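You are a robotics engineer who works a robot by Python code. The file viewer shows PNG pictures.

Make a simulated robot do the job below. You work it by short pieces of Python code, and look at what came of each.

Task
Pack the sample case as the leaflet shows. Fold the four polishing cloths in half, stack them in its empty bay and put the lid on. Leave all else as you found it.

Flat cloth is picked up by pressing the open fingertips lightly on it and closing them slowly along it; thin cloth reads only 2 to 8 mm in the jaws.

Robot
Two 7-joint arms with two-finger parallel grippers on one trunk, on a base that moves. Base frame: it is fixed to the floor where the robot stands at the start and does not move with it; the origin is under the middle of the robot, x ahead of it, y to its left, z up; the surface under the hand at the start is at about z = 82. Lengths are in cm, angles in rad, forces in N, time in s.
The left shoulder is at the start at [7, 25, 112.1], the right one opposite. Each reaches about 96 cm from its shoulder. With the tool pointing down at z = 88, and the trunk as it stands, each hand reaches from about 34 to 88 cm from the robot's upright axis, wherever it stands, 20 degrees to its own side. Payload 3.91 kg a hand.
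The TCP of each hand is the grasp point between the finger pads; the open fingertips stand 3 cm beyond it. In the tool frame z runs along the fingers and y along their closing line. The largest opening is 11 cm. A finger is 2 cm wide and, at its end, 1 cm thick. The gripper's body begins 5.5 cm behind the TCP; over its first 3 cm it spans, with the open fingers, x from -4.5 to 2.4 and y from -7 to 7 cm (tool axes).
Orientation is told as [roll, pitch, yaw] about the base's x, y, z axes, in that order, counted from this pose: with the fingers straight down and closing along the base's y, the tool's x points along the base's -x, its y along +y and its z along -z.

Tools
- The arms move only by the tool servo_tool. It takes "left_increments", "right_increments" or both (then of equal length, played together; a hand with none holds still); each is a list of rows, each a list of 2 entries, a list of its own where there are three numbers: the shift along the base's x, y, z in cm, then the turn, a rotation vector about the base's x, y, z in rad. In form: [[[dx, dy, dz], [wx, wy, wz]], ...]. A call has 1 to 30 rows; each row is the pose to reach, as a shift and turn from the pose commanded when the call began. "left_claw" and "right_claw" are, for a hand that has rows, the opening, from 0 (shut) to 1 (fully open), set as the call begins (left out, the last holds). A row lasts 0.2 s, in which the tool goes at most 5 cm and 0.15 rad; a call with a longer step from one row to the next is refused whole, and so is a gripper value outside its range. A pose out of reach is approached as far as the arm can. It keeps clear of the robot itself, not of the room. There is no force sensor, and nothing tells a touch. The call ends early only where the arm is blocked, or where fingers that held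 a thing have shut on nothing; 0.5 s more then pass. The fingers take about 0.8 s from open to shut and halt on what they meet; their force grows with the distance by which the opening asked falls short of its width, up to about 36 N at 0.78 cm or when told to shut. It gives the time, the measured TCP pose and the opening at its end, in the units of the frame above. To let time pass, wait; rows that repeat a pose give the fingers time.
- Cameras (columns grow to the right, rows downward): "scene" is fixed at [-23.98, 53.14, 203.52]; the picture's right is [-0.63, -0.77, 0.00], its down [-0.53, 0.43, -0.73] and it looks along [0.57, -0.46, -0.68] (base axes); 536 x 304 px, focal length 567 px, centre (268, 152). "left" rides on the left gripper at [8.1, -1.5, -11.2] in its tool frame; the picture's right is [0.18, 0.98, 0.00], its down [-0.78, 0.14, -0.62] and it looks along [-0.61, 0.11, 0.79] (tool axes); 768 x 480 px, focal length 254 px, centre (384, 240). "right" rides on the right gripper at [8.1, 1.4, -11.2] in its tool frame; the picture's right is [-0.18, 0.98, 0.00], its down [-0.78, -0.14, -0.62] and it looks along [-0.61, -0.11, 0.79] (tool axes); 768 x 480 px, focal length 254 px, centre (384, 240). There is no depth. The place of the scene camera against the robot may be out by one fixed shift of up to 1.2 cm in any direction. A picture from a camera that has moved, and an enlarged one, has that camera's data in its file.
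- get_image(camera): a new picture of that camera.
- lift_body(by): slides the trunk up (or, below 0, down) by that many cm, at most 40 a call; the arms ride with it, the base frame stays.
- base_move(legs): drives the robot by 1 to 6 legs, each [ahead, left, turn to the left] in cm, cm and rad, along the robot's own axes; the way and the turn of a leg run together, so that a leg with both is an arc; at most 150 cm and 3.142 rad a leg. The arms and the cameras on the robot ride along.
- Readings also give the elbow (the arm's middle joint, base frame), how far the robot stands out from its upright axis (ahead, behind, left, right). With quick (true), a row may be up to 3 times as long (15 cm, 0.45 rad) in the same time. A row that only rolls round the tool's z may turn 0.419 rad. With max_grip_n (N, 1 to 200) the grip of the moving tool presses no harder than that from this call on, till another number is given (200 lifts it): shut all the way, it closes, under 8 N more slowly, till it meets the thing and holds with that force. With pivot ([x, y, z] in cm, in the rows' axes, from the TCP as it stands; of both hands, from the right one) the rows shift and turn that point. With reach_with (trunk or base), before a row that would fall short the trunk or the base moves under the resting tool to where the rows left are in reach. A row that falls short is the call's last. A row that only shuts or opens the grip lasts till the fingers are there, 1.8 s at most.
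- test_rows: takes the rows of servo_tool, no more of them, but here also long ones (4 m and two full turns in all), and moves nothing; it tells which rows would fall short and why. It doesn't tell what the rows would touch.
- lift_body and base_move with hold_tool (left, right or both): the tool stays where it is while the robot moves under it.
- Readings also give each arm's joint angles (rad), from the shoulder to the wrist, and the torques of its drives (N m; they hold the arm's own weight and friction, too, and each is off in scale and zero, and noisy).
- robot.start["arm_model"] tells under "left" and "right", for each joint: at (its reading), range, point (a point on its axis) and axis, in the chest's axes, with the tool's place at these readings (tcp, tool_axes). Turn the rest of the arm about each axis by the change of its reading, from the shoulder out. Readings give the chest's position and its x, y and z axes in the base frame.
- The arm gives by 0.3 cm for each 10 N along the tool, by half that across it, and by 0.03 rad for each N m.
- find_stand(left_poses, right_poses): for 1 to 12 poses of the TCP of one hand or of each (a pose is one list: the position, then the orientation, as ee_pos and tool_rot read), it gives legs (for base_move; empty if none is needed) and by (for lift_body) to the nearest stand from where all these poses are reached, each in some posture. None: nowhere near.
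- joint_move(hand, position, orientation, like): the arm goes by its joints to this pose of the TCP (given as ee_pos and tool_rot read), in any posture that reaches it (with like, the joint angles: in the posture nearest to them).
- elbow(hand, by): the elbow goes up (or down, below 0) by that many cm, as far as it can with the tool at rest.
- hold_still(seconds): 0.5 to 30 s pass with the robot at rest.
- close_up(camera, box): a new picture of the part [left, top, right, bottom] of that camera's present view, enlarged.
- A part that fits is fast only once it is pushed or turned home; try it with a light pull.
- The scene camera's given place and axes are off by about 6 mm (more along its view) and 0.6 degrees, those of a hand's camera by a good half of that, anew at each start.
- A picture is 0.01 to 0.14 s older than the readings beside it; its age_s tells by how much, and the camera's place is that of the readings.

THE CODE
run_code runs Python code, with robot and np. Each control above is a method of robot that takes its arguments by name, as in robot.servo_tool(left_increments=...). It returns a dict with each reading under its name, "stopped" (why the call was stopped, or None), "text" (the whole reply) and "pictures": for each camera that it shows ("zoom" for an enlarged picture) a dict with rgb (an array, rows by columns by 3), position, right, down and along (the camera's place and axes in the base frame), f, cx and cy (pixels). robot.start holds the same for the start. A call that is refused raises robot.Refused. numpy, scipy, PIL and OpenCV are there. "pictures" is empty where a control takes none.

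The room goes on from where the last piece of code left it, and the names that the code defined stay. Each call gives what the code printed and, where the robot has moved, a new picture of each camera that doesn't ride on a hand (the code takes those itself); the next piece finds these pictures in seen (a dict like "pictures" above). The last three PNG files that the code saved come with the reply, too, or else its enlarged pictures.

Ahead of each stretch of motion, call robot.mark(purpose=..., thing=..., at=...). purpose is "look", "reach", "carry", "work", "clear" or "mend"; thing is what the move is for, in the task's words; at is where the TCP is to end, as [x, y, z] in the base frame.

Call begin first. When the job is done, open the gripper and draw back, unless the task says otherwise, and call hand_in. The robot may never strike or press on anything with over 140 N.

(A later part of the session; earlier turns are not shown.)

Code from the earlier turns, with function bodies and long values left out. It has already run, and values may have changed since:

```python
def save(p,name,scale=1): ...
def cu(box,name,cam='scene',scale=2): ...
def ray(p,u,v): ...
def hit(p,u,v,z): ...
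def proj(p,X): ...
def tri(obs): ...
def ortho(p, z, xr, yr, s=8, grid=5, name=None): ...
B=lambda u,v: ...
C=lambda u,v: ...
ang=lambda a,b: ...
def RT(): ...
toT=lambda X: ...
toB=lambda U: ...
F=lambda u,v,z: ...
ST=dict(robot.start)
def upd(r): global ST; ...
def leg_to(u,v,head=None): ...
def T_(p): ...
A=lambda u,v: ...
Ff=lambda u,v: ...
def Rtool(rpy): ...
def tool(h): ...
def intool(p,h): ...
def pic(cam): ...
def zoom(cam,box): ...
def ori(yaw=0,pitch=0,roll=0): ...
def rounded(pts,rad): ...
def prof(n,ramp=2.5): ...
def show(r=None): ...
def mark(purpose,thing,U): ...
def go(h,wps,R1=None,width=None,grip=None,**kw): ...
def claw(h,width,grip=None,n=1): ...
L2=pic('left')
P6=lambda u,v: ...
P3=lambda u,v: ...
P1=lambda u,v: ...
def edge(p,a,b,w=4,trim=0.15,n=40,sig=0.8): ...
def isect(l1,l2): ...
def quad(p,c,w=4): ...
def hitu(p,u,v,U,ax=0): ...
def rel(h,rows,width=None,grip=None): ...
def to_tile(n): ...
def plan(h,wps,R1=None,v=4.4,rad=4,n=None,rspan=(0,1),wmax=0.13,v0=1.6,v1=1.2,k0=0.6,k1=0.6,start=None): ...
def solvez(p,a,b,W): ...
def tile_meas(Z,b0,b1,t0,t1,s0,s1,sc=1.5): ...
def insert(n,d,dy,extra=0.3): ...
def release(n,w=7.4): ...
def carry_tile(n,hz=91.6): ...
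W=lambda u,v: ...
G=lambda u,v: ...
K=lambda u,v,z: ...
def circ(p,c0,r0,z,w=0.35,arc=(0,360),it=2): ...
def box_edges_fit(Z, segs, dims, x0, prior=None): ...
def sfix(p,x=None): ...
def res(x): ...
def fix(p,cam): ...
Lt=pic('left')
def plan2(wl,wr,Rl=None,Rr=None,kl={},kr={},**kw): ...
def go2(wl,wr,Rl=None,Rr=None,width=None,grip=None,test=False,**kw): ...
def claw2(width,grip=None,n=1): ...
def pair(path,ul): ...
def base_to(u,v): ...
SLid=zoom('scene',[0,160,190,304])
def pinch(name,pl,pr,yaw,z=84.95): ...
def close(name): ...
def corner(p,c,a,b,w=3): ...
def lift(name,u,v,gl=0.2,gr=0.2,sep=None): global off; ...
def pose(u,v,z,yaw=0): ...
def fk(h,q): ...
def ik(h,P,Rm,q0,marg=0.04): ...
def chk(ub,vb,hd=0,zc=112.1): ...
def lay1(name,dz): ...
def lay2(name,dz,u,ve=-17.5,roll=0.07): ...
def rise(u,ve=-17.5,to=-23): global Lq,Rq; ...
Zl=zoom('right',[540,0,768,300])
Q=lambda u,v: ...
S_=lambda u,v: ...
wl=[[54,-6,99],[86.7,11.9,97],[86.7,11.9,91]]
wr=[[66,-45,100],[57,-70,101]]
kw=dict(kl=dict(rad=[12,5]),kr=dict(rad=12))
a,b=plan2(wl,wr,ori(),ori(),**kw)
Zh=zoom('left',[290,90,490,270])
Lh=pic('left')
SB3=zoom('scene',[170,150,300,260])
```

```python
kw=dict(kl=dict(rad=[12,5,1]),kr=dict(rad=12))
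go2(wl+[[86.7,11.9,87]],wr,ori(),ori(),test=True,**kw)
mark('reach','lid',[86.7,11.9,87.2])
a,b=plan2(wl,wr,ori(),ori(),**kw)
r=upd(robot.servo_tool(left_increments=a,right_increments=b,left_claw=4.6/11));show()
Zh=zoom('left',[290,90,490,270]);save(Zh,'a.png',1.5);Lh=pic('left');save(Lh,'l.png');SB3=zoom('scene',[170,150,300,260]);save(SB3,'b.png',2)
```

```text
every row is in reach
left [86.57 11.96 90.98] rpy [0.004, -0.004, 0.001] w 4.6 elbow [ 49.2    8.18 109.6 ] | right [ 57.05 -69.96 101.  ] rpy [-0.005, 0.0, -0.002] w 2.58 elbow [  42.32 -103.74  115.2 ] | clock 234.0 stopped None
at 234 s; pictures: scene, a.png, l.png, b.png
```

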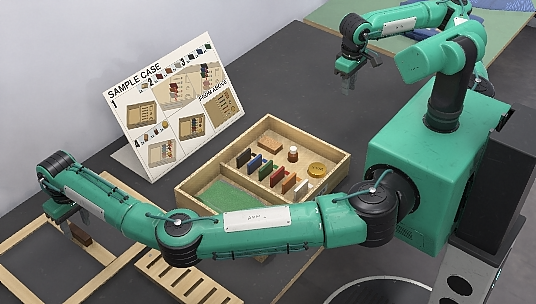

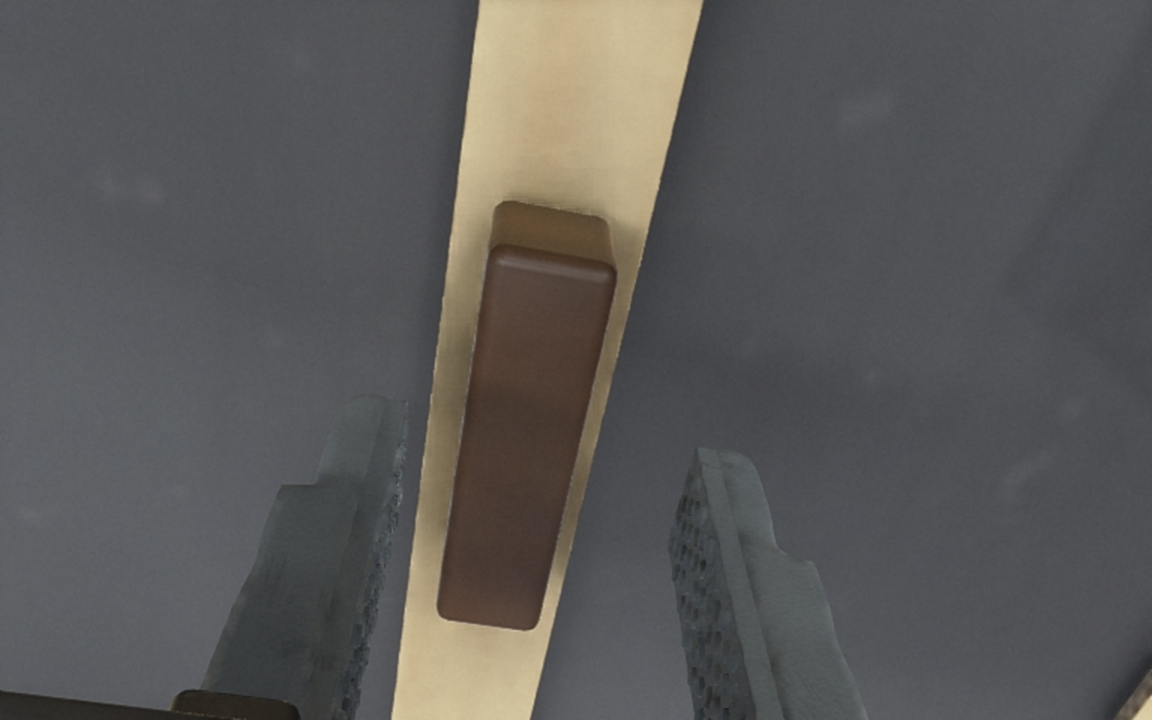

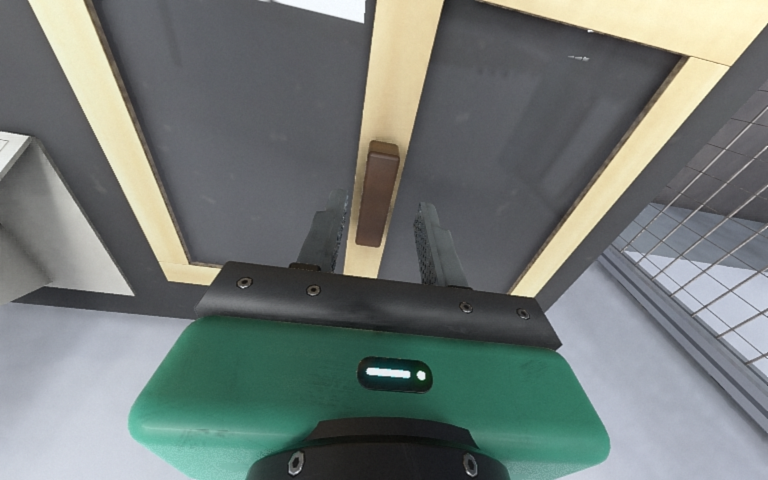

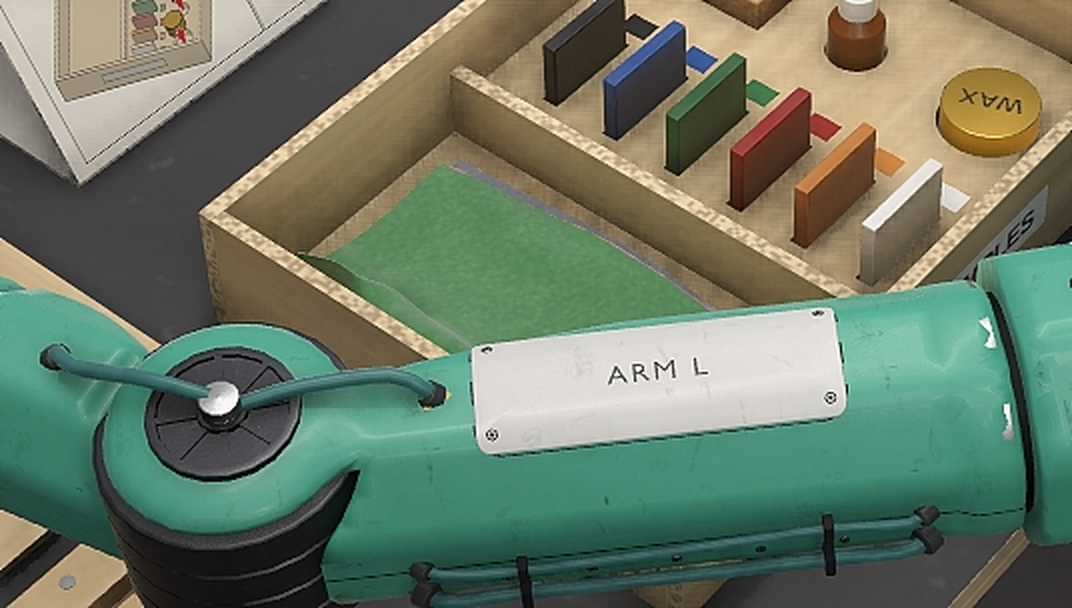

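```python
print('green fold corner',tri([(SB3,297/2,254/2),Q(408,379)]),'free corner',tri([(SB3,443/2,166/2),Q(147,409)]))
for sv in[(330,260),(362,277),(400,295),(440,322)]:
    best=min(((tri([(SB3,sv[0]/2,sv[1]/2),Q(np.interp(y,[50,150,230,280,330,379],[352,343,345,360,385,408]),y)]),y) for y in range(50,380,5)),key=lambda t:t[0][1][0]);print('crest',best)
a=lambda *x:np.array(x)/1.5
e1=edge(Zh,a(489,262),a(437,605),w=3);e2=edge(Zh,a(617,280),a(541,615),w=3);e3=edge(Zh,a(445,619),a(530,630),w=3);e4=edge(Zh,a(505,200),a(602,216),w=3)
b1=edge(Zh,a(479,0),a(394,720),w=3);b2=edge(Zh,a(703,0),a(530,720),w=3)
for z in(83.8,84.0):print('bar',[hit(Zh,*e[k],z).round(2).tolist() for e in(b1,b2,e4) for k in(0,1)])
for z in(86.1,86.4):print('handle',[hit(Zh,*e[k],z).round(2).tolist() for e in(e1,e2,e3) for k in(0,1)],hit(Zh,*a(553,258),z))
for z in(83.5,83.7):print('frame',hit(Lh,689,57,z),hit(Lh,729,66,z),hit(Lh,167,282,z),hit(Lh,190,263,z))
```

```text
green fold corner (array([ 72.14, -15.77,  86.75]), [0.19, 0.19]) free corner (array([ 72.28, -26.66,  84.37]), [0.1, 0.1])
crest ((array([ 70.65, -16.39,  86.92]), [0.01, 0.01]), 350)
crest ((array([ 69.1 , -17.01,  86.17]), [0.0, 0.0]), 305)
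crest ((array([ 67.08, -17.63,  85.65]), [0.03, 0.03]), 245)
crest ((array([ 64.48, -17.67,  85.41]), [0.01, 0.01]), 160)
bar [[80.41, 9.8, 83.8], [97.1, 9.76, 83.8], [79.76, 13.39, 83.8], [96.46, 13.34, 83.8], [83.45, 10.69, 83.8], [83.46, 12.48, 83.8]]
bar [[80.39, 9.81, 84.0], [96.9, 9.77, 84.0], [79.74, 13.36, 84.0], [96.26, 13.31, 84.0], [83.39, 10.68, 84.0], [83.4, 12.46, 84.0]]
handle [[83.8, 10.53, 86.1], [91.2, 10.5, 86.1], [83.72, 12.71, 86.1], [91.07, 12.68, 86.1], [91.57, 10.72, 86.1], [91.56, 12.55, 86.1]] [83.55 11.58 86.1 ]
handle [[83.69, 10.53, 86.4], [90.95, 10.5, 86.4], [83.61, 12.67, 86.4], [90.83, 12.64, 86.4], [91.32, 10.72, 86.4], [91.31, 12.51, 86.4]] [83.44 11.56 86.4 ]
frame [75.11 29.19 83.5 ] [75.05 32.09 83.5 ] [102.8   -9.42  83.5 ] [99.26 -6.08 83.5 ]
frame [75.14 29.   83.7 ] [75.07 31.87 83.7 ] [102.54  -9.21  83.7 ] [99.03 -5.91 83.7 ]
at 234 s; pictures: none, as the robot has not moved
```

```python
wr=[[64,-22,98],[64.5,-18.6,90],[66.5,-17.9,88.1],[69,-17.0,87.6],[71.3,-16.4,87.3]]
rows=plan('right',wr,ori(0,0,0.17),rad=[8,1.5,1,1],v1=0.6,k1=0.15,rspan=(0.2,0.8));print(len(rows))
t_=robot.test_rows(right_increments=rows)['text'];print(t_)
if 'every row' in t_:
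    mark('work','green polishing cloth',wr[-1])
    r=upd(robot.servo_tool(right_increments=rows,right_claw=0.04));show()
    save(zoom('right',[230,40,530,280]),'a.png',1.2);save(zoom('scene',[170,150,300,260]),'b.png',2)
```

```text
23
every row is in reach
left [86.58 12.01 90.97] rpy [0.002, -0.004, 0.001] w 4.6 elbow [ 49.12   8.3  109.7 ] | right [ 71.31 -16.34  87.24] rpy [0.168, 0.007, -0.002] w 0.42 elbow [ 57.77 -54.31 108.81] | clock 239.4 stopped None
at 239 s; pictures: scene, a.png, b.png
```

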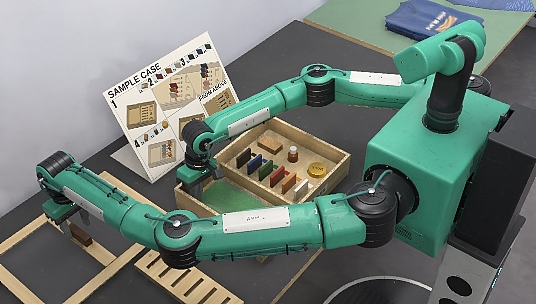

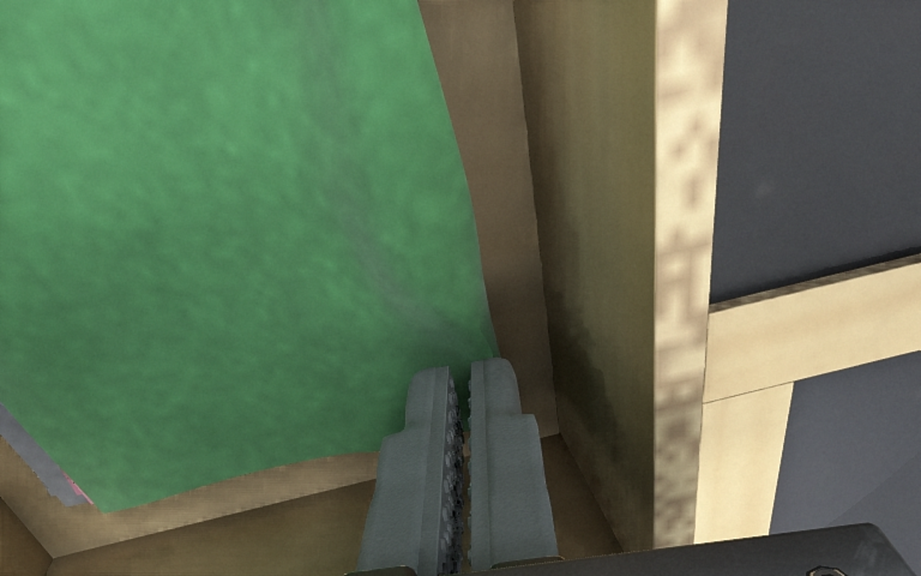

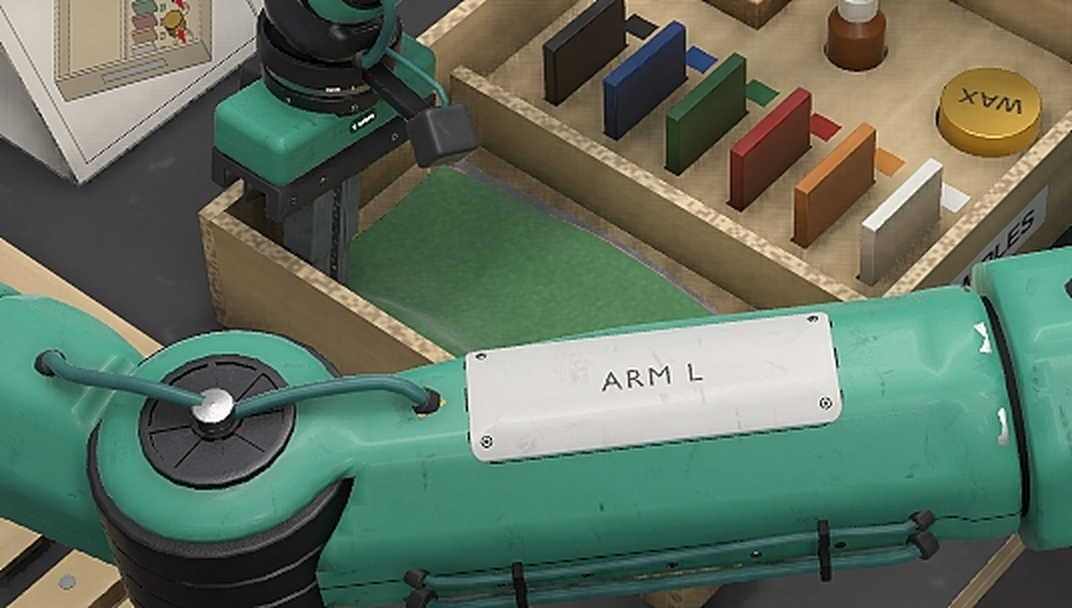

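```python
mark('clear','green polishing cloth',[69,-24,99])
go('right',[[71.3,-17.2,94],[69,-24,99]],ori(),rad=3,v=3.2,v0=1.2,rspan=(0.5,1))
Zg_=zoom('right',[280,0,520,220]);save(Zg_,'a.png',1.3);SB4=zoom('scene',[170,150,300,260]);save(SB4,'b.png',2)
ortho(pic('right'),83.8,(52,80),(-36,-8),s=22,grid=5,name='c.png')
```

```text
left [86.58 12.03 90.95] rpy [0.002, -0.004, 0.001] w 4.6 elbow [ 49.12   8.3  109.7 ] | right [ 68.94 -24.02  99.06] rpy [0.003, -0.007, 0.0] w 0.42 elbow [ 59.59 -60.37 116.81] | clock 241.2 stopped None
at 241 s; pictures: scene, a.png, b.png, c.png
```

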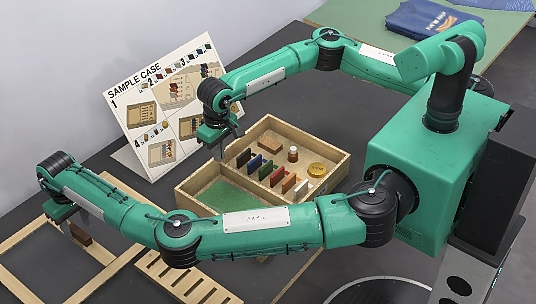

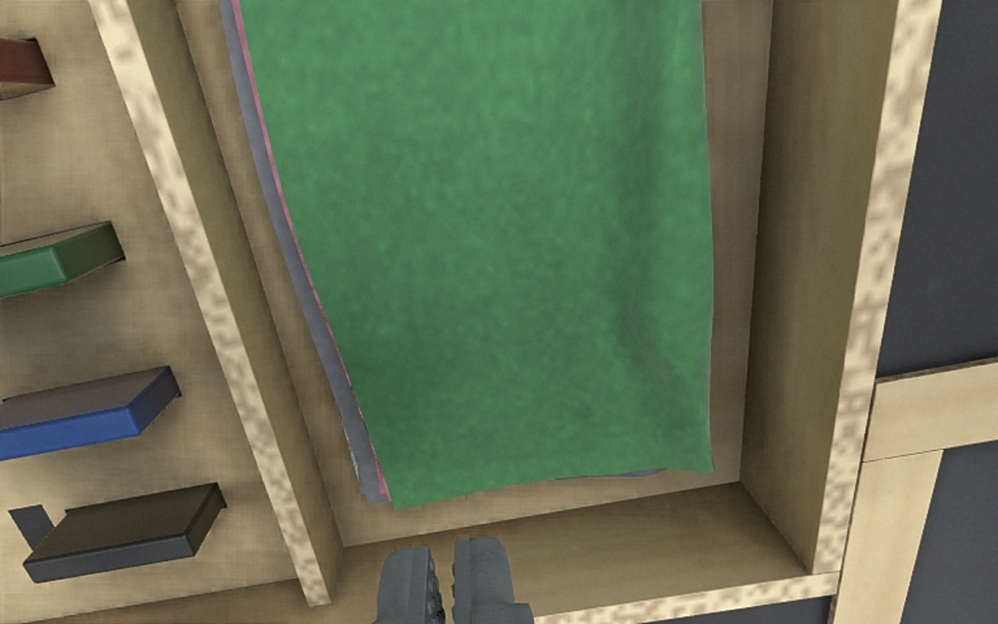

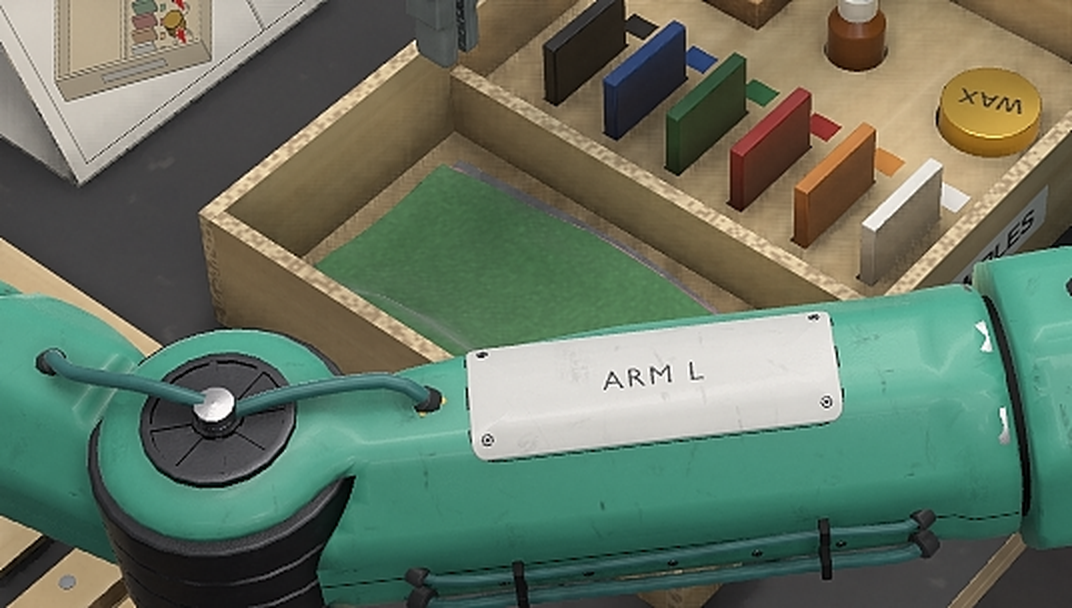

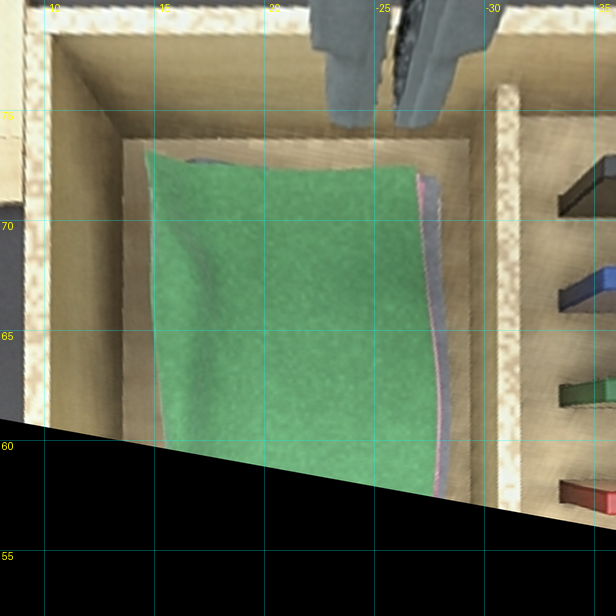

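```python
mark('reach','lid',[87.4,11.6,87.3])
a,b=plan2([[87.4,11.6,89.6],[87.4,11.6,87.3]],[[63,-45,100],[51,-69,101]],ori(),ori(),kl=dict(rad=1),kr=dict(rad=12))
r=upd(robot.servo_tool(left_increments=a,right_increments=b,right_claw=0.5));show()
save(zoom('left',[290,90,490,270]),'a.png',1.0)
claw('left',0,grip=200)
Zh1=zoom('left',[290,90,490,270]);save(Zh1,'b.png',1.0);Lh1=pic('left');Rr=pic('right');save(Rr,'c.png');print(ST['left_joint torques'])
```

```text
left [87.38 11.48 87.39] rpy [0.0, 0.0, -0.004] w 4.6 elbow [ 50.17   7.04 108.02] | right [ 50.97 -69.07 100.98] rpy [-0.003, 0.0, -0.001] w 5.46 elbow [  41.02 -104.57  115.39] | clock 244.7 stopped None
left [87.43 11.51 87.35] rpy [-0.0, 0.002, -0.004] w 2.16 elbow [ 50.35   6.9  108.  ] | right [ 50.97 -69.05 100.98] rpy [-0.002, 0.0, -0.001] w 5.46 elbow [  41.02 -104.57  115.39] | clock 245.7 stopped None
[24.89, 3.88, 7.38, 1.51, 0.12, -0.06, -0.07]
at 246 s; pictures: scene, a.png, b.png, c.png
```

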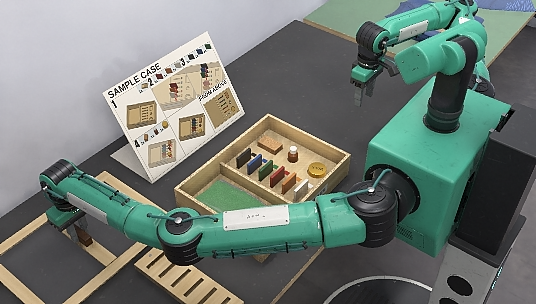

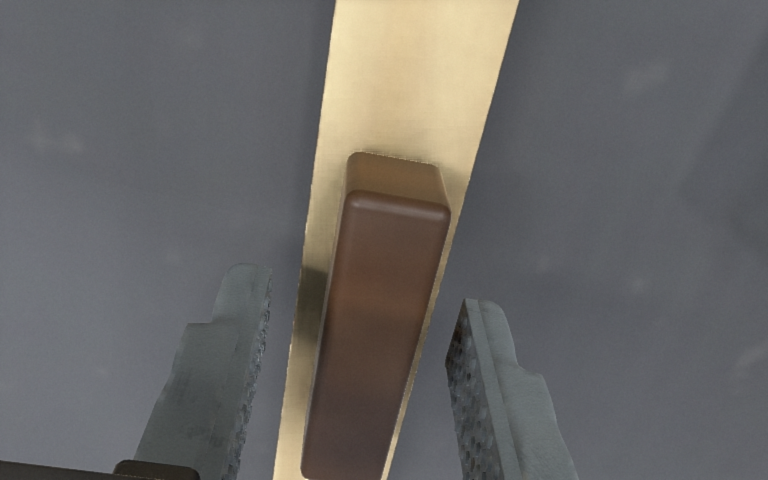

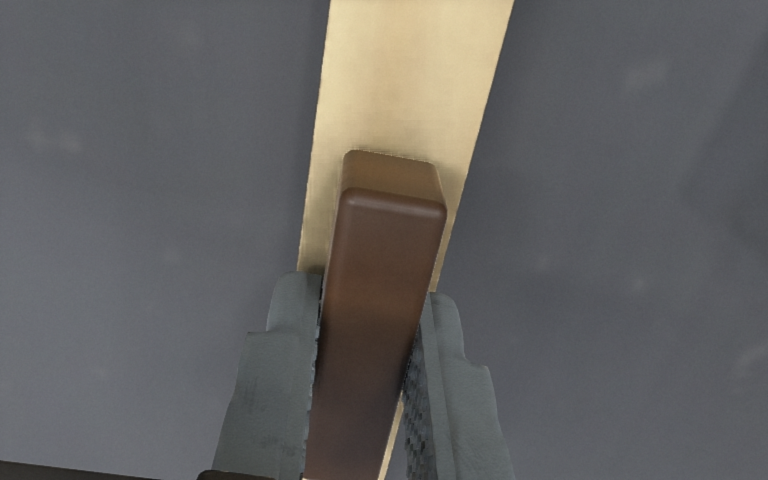

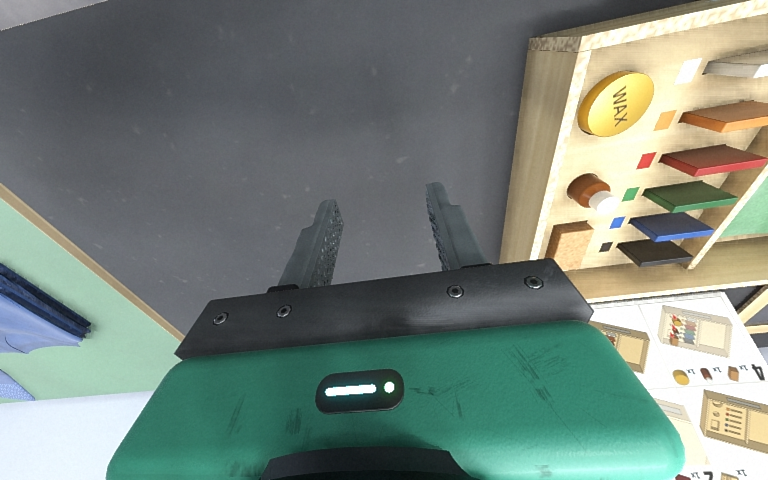

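```python
mark('carry','lid',[60.3,-33.6,94.4])
go('left',[[87.43,11.51,95],[80,11.3,98.3],[66,8,98.5]],ori(-0.002),rad=[4,5],v=3.0,v0=0.7,k0=0.35,v1=1.2,k1=0.4)
Zh2=zoom('left',[290,90,490,270]);save(Zh2,'a.png',1.0);Lh2=pic('left');save(Lh2,'b.png');print(ST['left_joint torques'])
```

```text
left [65.89  8.01 98.44] rpy [0.0, 0.004, -0.004] w 2.16 elbow [ 30.7   18.81 111.7 ] | right [ 50.98 -68.9  101.  ] rpy [-0.003, 0.0, -0.001] w 5.46 elbow [  41.13 -104.5   115.4 ] | clock 248.7 stopped None
[15.5, 2.34, 12.62, 0.34, 0.03, -0.28, -0.13]
at 249 s; pictures: scene, a.png, b.png
```

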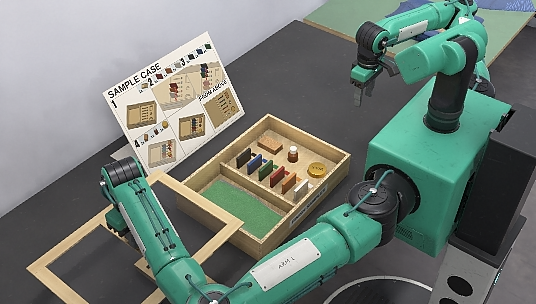

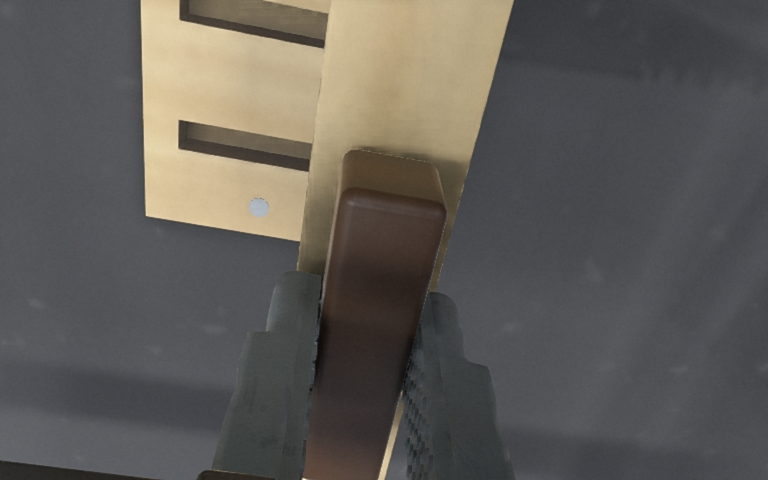

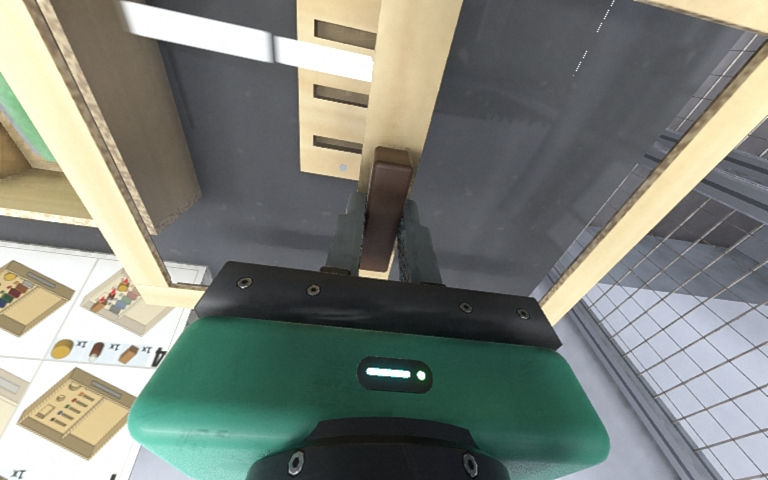

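```python
Sref=zoom('scene',[165,105,365,270])
go('left',[[61,-8,98.5],[60.3,-33.6,98.5],[60.3,-33.6,96.2]],ori(-0.002),rad=[8,2],v=3.4,v0=1.2,k0=0.4,v1=0.7,k1=0.3)
robot.hold_still(seconds=0.5) if False else None
Sl=zoom('scene',[165,105,365,270]);save(Sl,'a.png',2.5);Rl_=zoom('right',[480,0,768,320]);save(Rl_,'b.png',1.6);Ll=pic('left');save(Ll,'c.png',1.5)
```

```text
left [ 60.42 -33.54  96.2 ] rpy [0.002, -0.004, 0.001] w 2.16 elbow [ 53.81   2.74 111.1 ] | right [ 51.02 -69.11 100.96] rpy [-0.002, 0.0, -0.001] w 5.46 elbow [  41.03 -104.48  115.39] | clock 253.2 stopped None
at 253 s; pictures: scene, a.png, b.png, c.png
```

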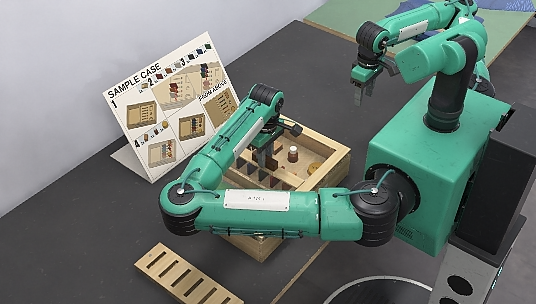

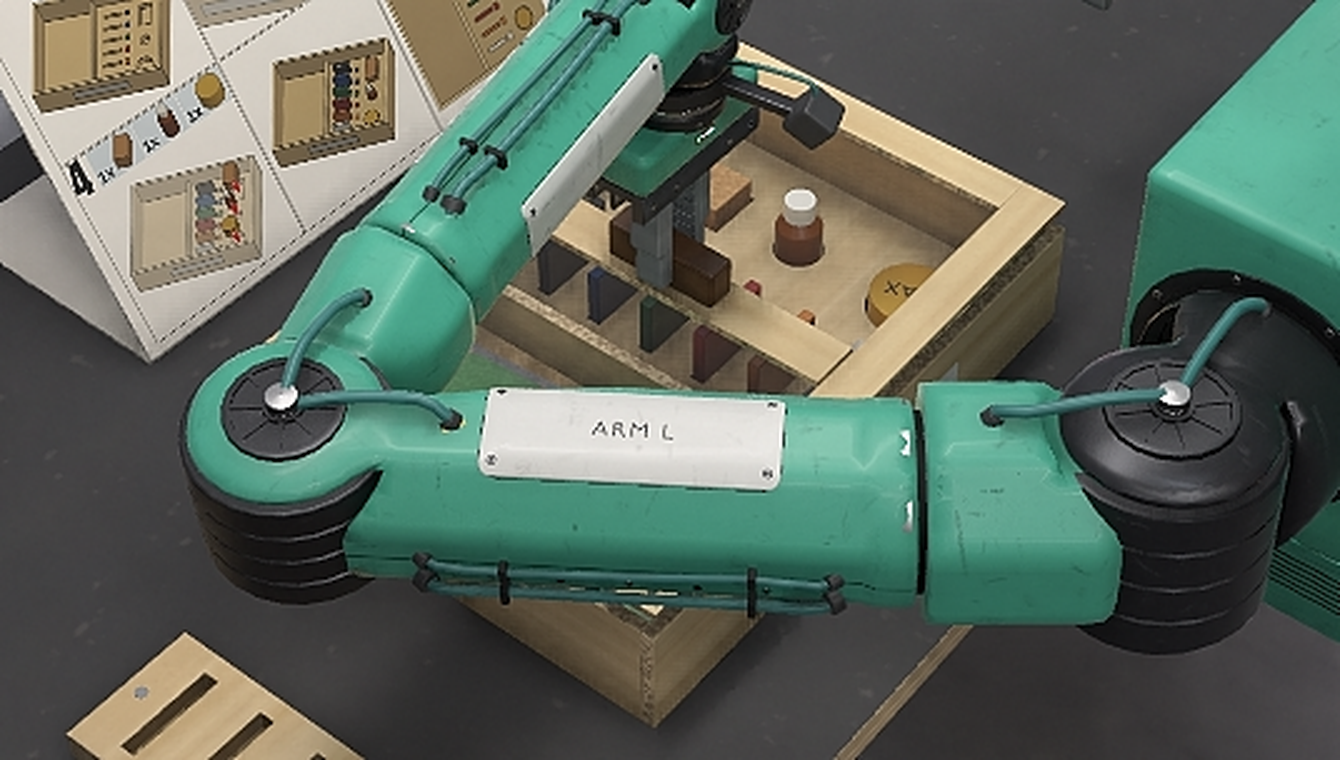

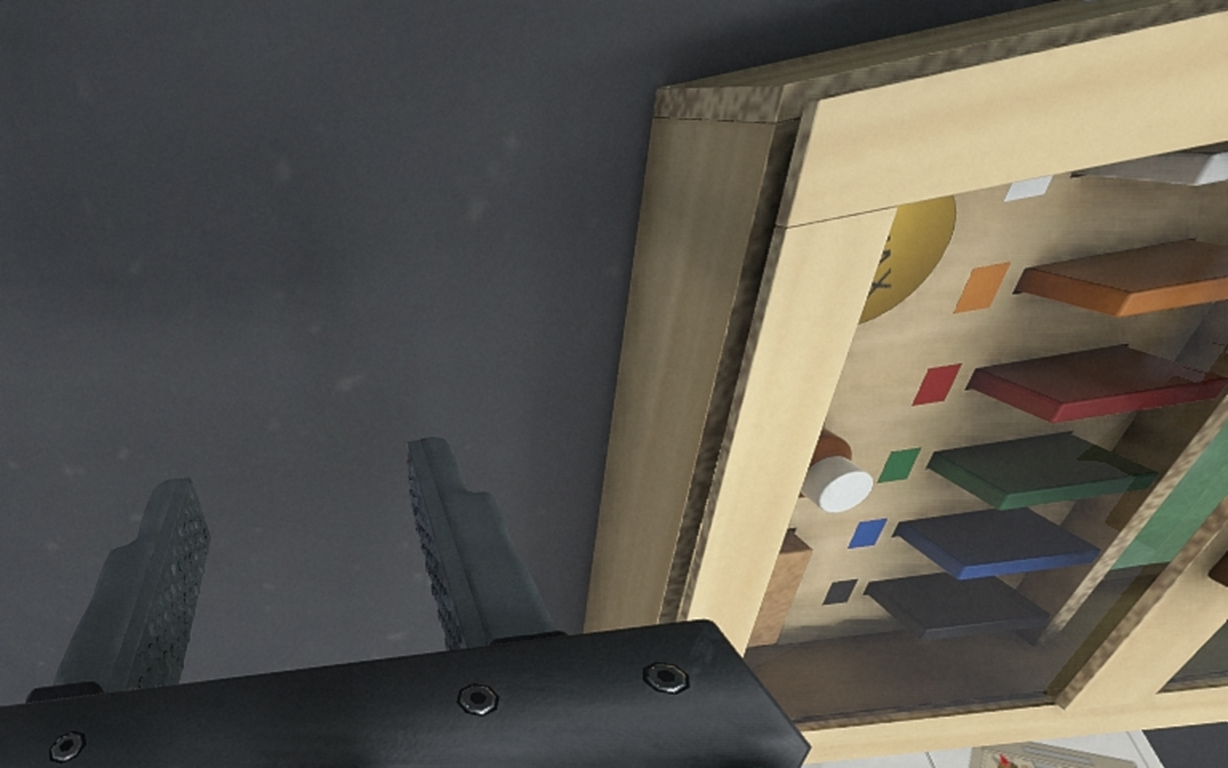

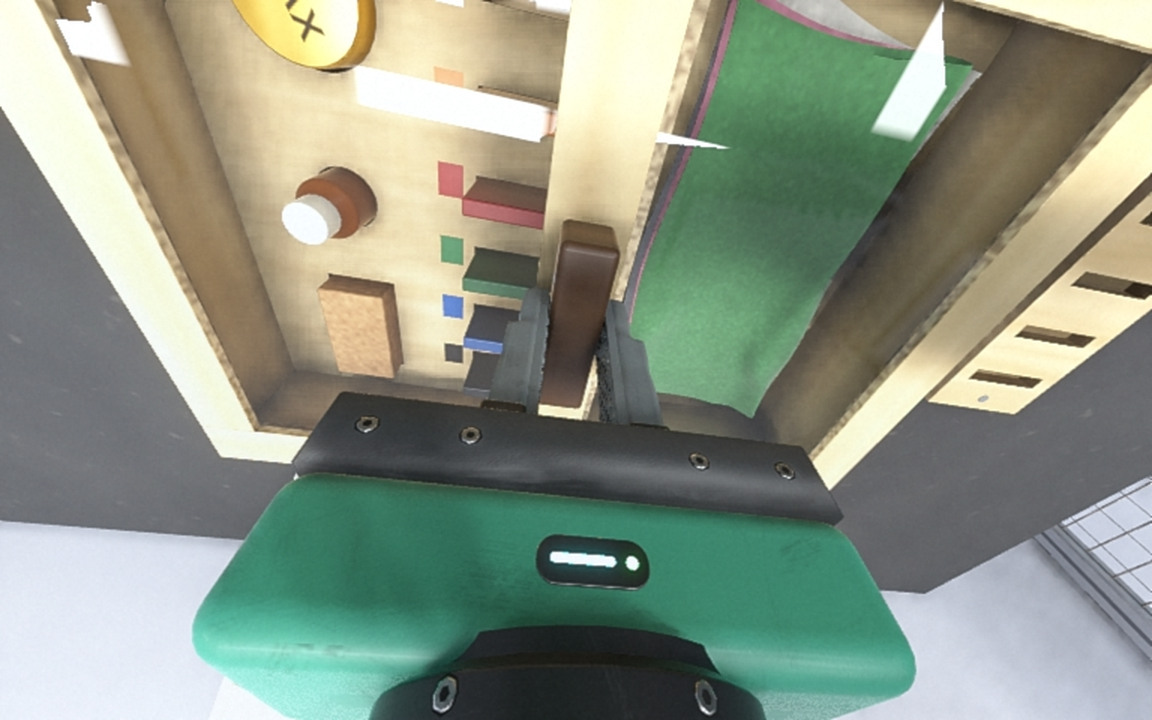

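```python
Sc=zoom('scene',[295,125,365,190]);save(Sc,'a.png',2);Rc_=zoom('right',[540,10,660,85]);save(Rc_,'b.png',1.5);Sn=zoom('scene',[235,220,295,268]);save(Sn,'c.png',2)
```

```text
at 253 s; pictures: a.png, b.png, c.png
```

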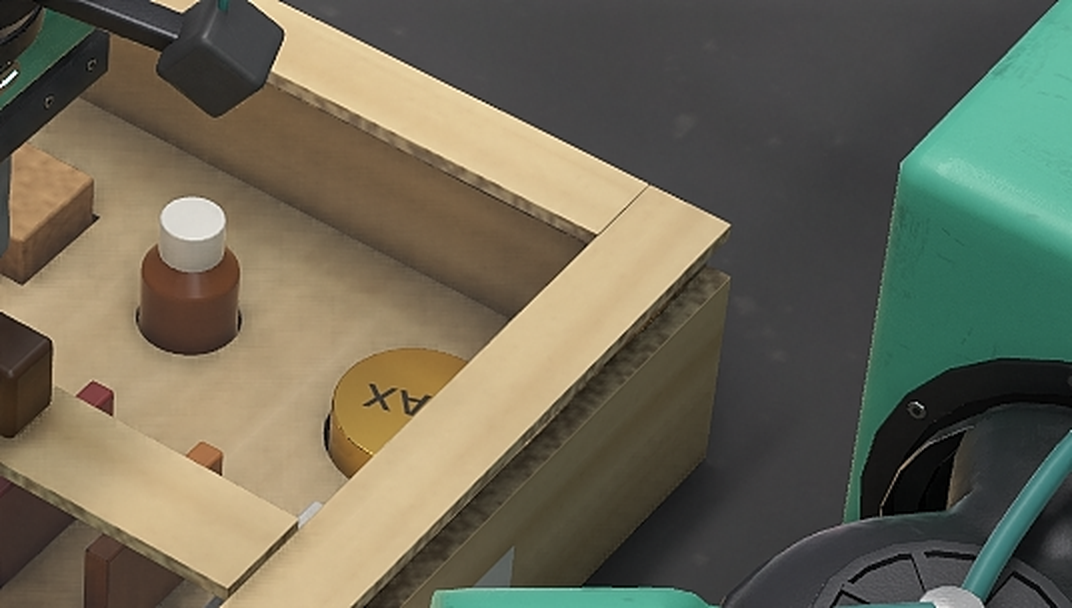

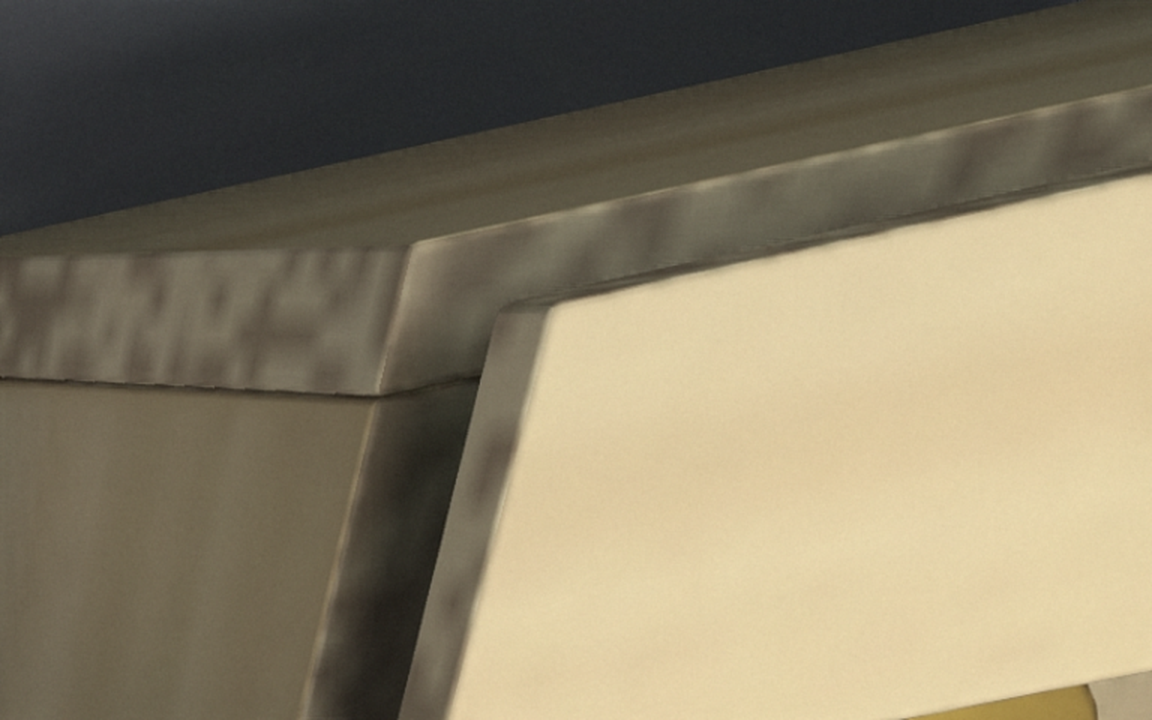

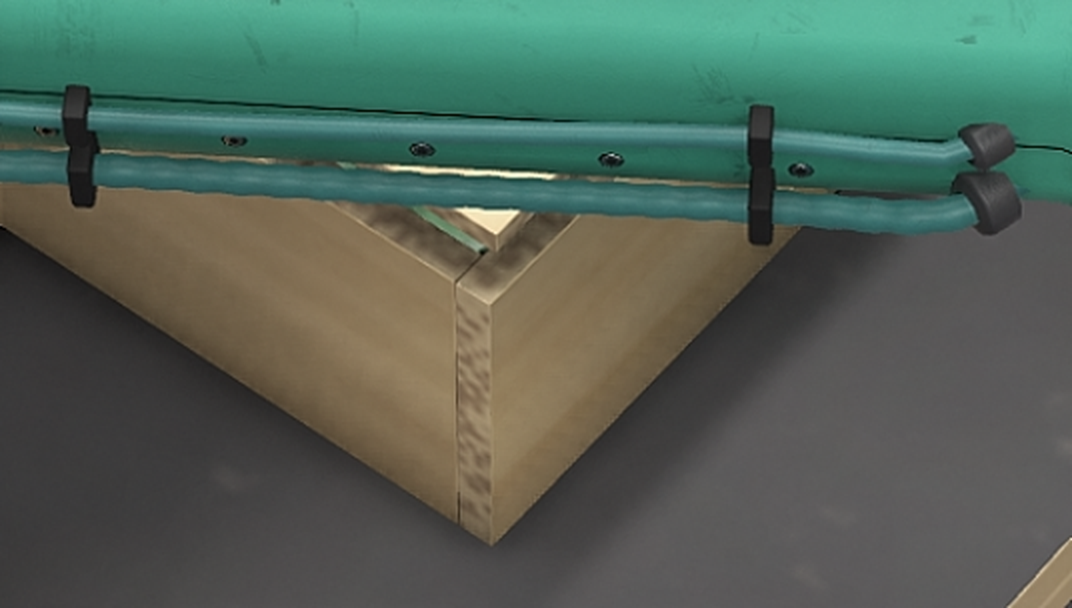

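```python
cNR=tri([(Sc,730/2,276/2),(Rc_,412/1.5,243/1.5)]);lNR=tri([(Sc,731/2,226/2),(Rc_,551/1.5,305/1.5)]);print(cNR,lNR,lNR[0]-cNR[0])
for h in(2.1,2.25,2.4):
    print(h,'right cam',hit(Rc_,551/1.5,305/1.5,90.04+h)-hit(Rc_,412/1.5,243/1.5,90.04),'scene NR',hit(Sc,731/2,226/2,90.04+h)-hit(Sc,730/2,276/2,90.04),'scene NL',hit(Sn,497/2,235/2,90.04+h)-hit(Sn,493/2,305/2,90.04))
a=lambda *x:np.array(x)/1.6
for nm,(p,q),z in(('lid right',((817,104),(695,615)),92.3),('case right',((780,88),(659,615)),90.04),('lid near',((820,100),(1225,16)),92.3),('case near',((783,85),(1195,2)),90.04)):
    e=edge(Rl_,a(*p),a(*q),w=2);A_,B_=hit(Rl_,*e[0],z),hit(Rl_,*e[1],z);print(nm,A_,B_,np.degrees(np.arctan2(B_[1]-A_[1],B_[0]-A_[0])).round(2))
```

```text
(array([ 44.87, -54.38,  90.26]), [0.04, 0.04]) (array([ 45.17, -54.53,  92.13]), [0.06, 0.06]) [ 0.3  -0.15  1.86]
2.1 right cam [ 0.3  -0.28  2.1 ] scene NR [0.16 0.09 2.1 ] scene NL [-0.02 -0.12  2.1 ]
2.25 right cam [ 0.28 -0.38  2.25] scene NR [0.09 0.23 2.25] scene NL [-0.09 -0.03  2.25]
2.4 right cam [ 0.27 -0.48  2.4 ] scene NR [0.01 0.38 2.4 ] scene NL [-0.17  0.07  2.4 ]
lid right [ 45.29 -54.62  92.3 ] [ 63.16 -54.28  92.3 ] 1.09
case right [ 45.01 -54.24  90.04] [ 65.32 -54.16  90.04] 0.23
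lid near [ 45.2 -54.6  92.3] [ 45.15 -45.61  92.3 ] 90.35
case near [ 44.9  -54.28  90.04] [ 44.95 -44.1   90.04] 89.69
at 253 s; pictures: none, as the robot has not moved
```

```python
c=[-0.11,0.05];w=[-0.004,0.010,-0.008]
mark('carry','lid',tool('left')[0]+np.array(c+[-1.6]))
rel('left',[c+[-z]+w for z in(0.1,0.4,0.75,1.15,1.55)])
Sc2=zoom('scene',[295,125,365,190]);save(Sc2,'a.png',2);Rc2=zoom('right',[480,0,768,320]);save(Rc2,'b.png',1.6);Sn2=zoom('scene',[235,220,295,268]);save(Sn2,'c.png',2);print(ST['left_joint torques'])
```

```text
left [ 60.27 -33.56  94.72] rpy [-0.002, 0.006, -0.007] w 2.16 elbow [ 53.73   2.85 110.2 ] | right [ 51.02 -69.11 100.96] rpy [-0.002, 0.0, -0.001] w 5.46 elbow [  41.14 -104.49  115.4 ] | clock 254.5 stopped None
[21.83, 2.03, 11.12, 0.1, -0.2, -0.13, -0.17]
at 255 s; pictures: scene, a.png, b.png, c.png
```

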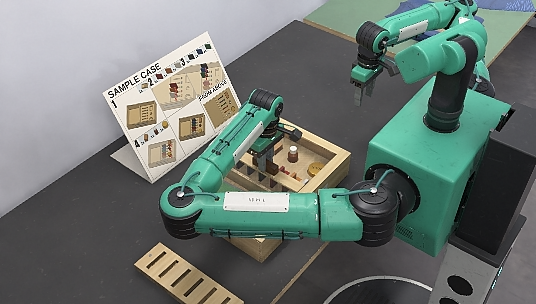

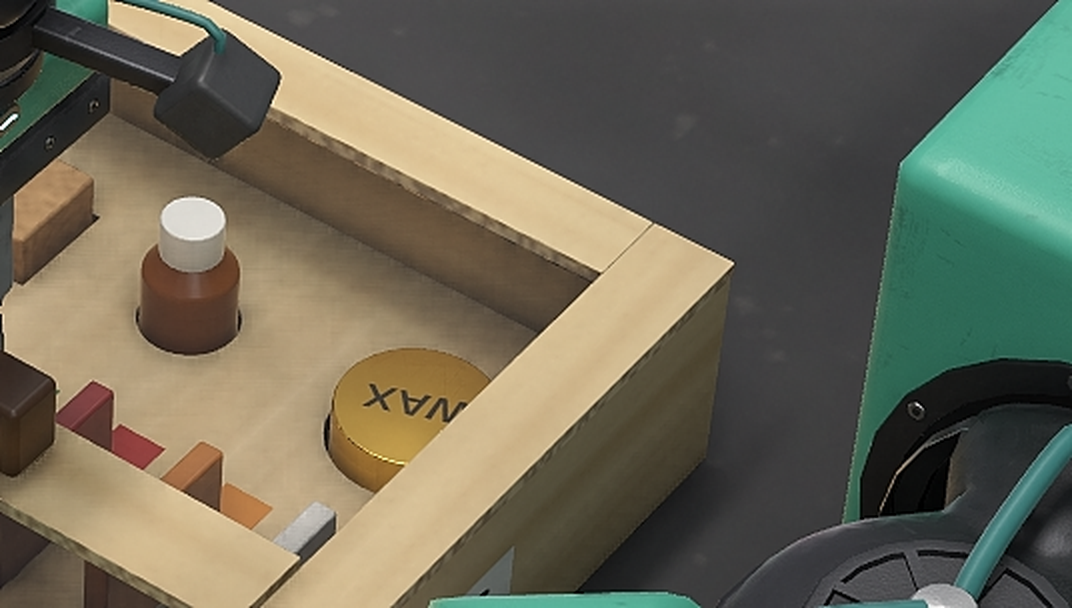

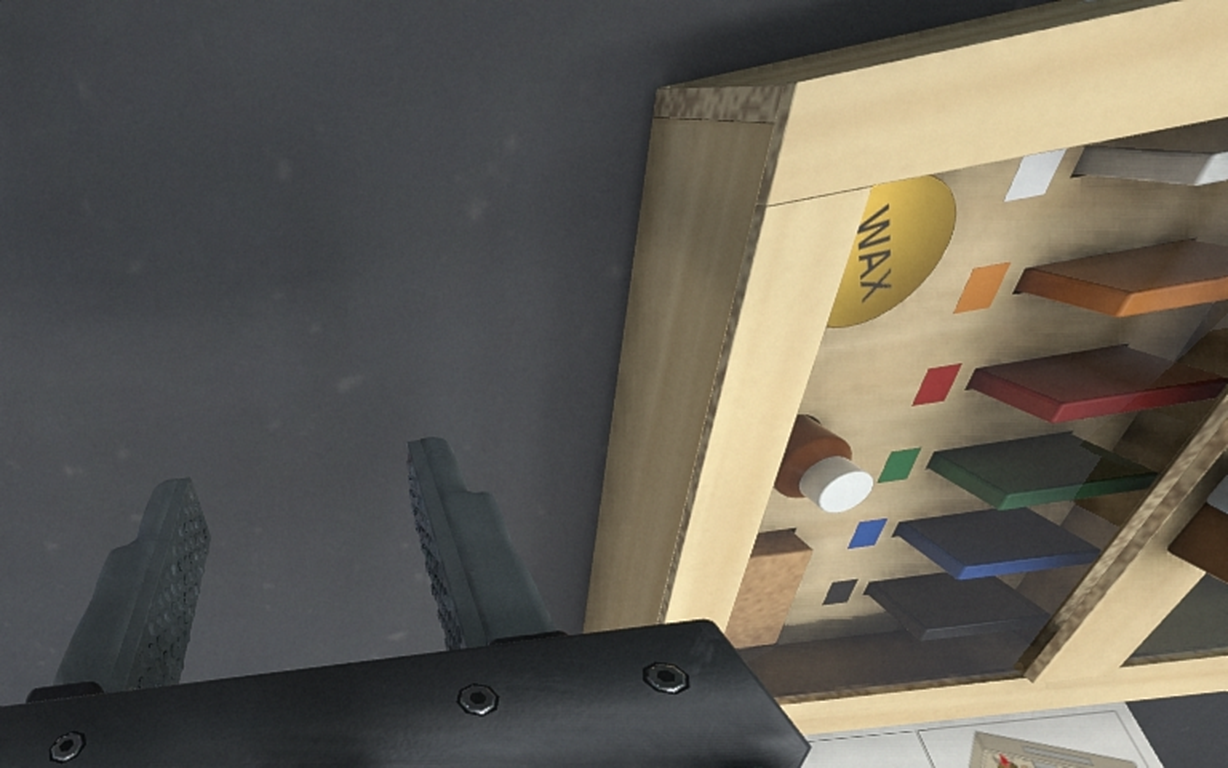

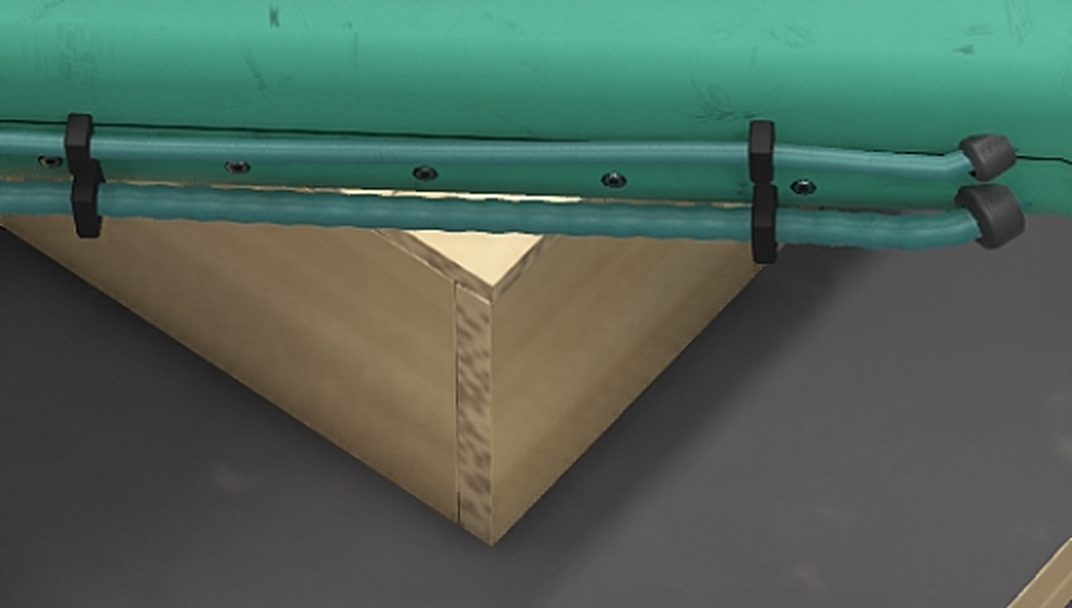

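```python
mark('work','lid',tool('left')[0]+np.array([0,0,-0.1]))
rel('left',[[0,0,-0.3],[0,0,-0.6]])
Sc3=zoom('scene',[295,125,365,190]);save(Sc3,'a.png',2);Sn3=zoom('scene',[235,220,295,268]);save(Sn3,'c.png',2);print(ST['left_joint torques'])
```

```text
left [ 60.28 -33.54  94.71] rpy [-0.002, 0.006, -0.007] w 2.16 elbow [ 53.75   2.85 110.11] | right [ 50.93 -69.13 100.97] rpy [-0.002, 0.0, -0.001] w 5.46 elbow [  41.14 -104.49  115.4 ] | clock 255.1 stopped None
[16.31, 1.8, 7.13, -0.4, -0.5, -0.06, -0.12]
at 255 s; pictures: scene, a.png, c.png
```

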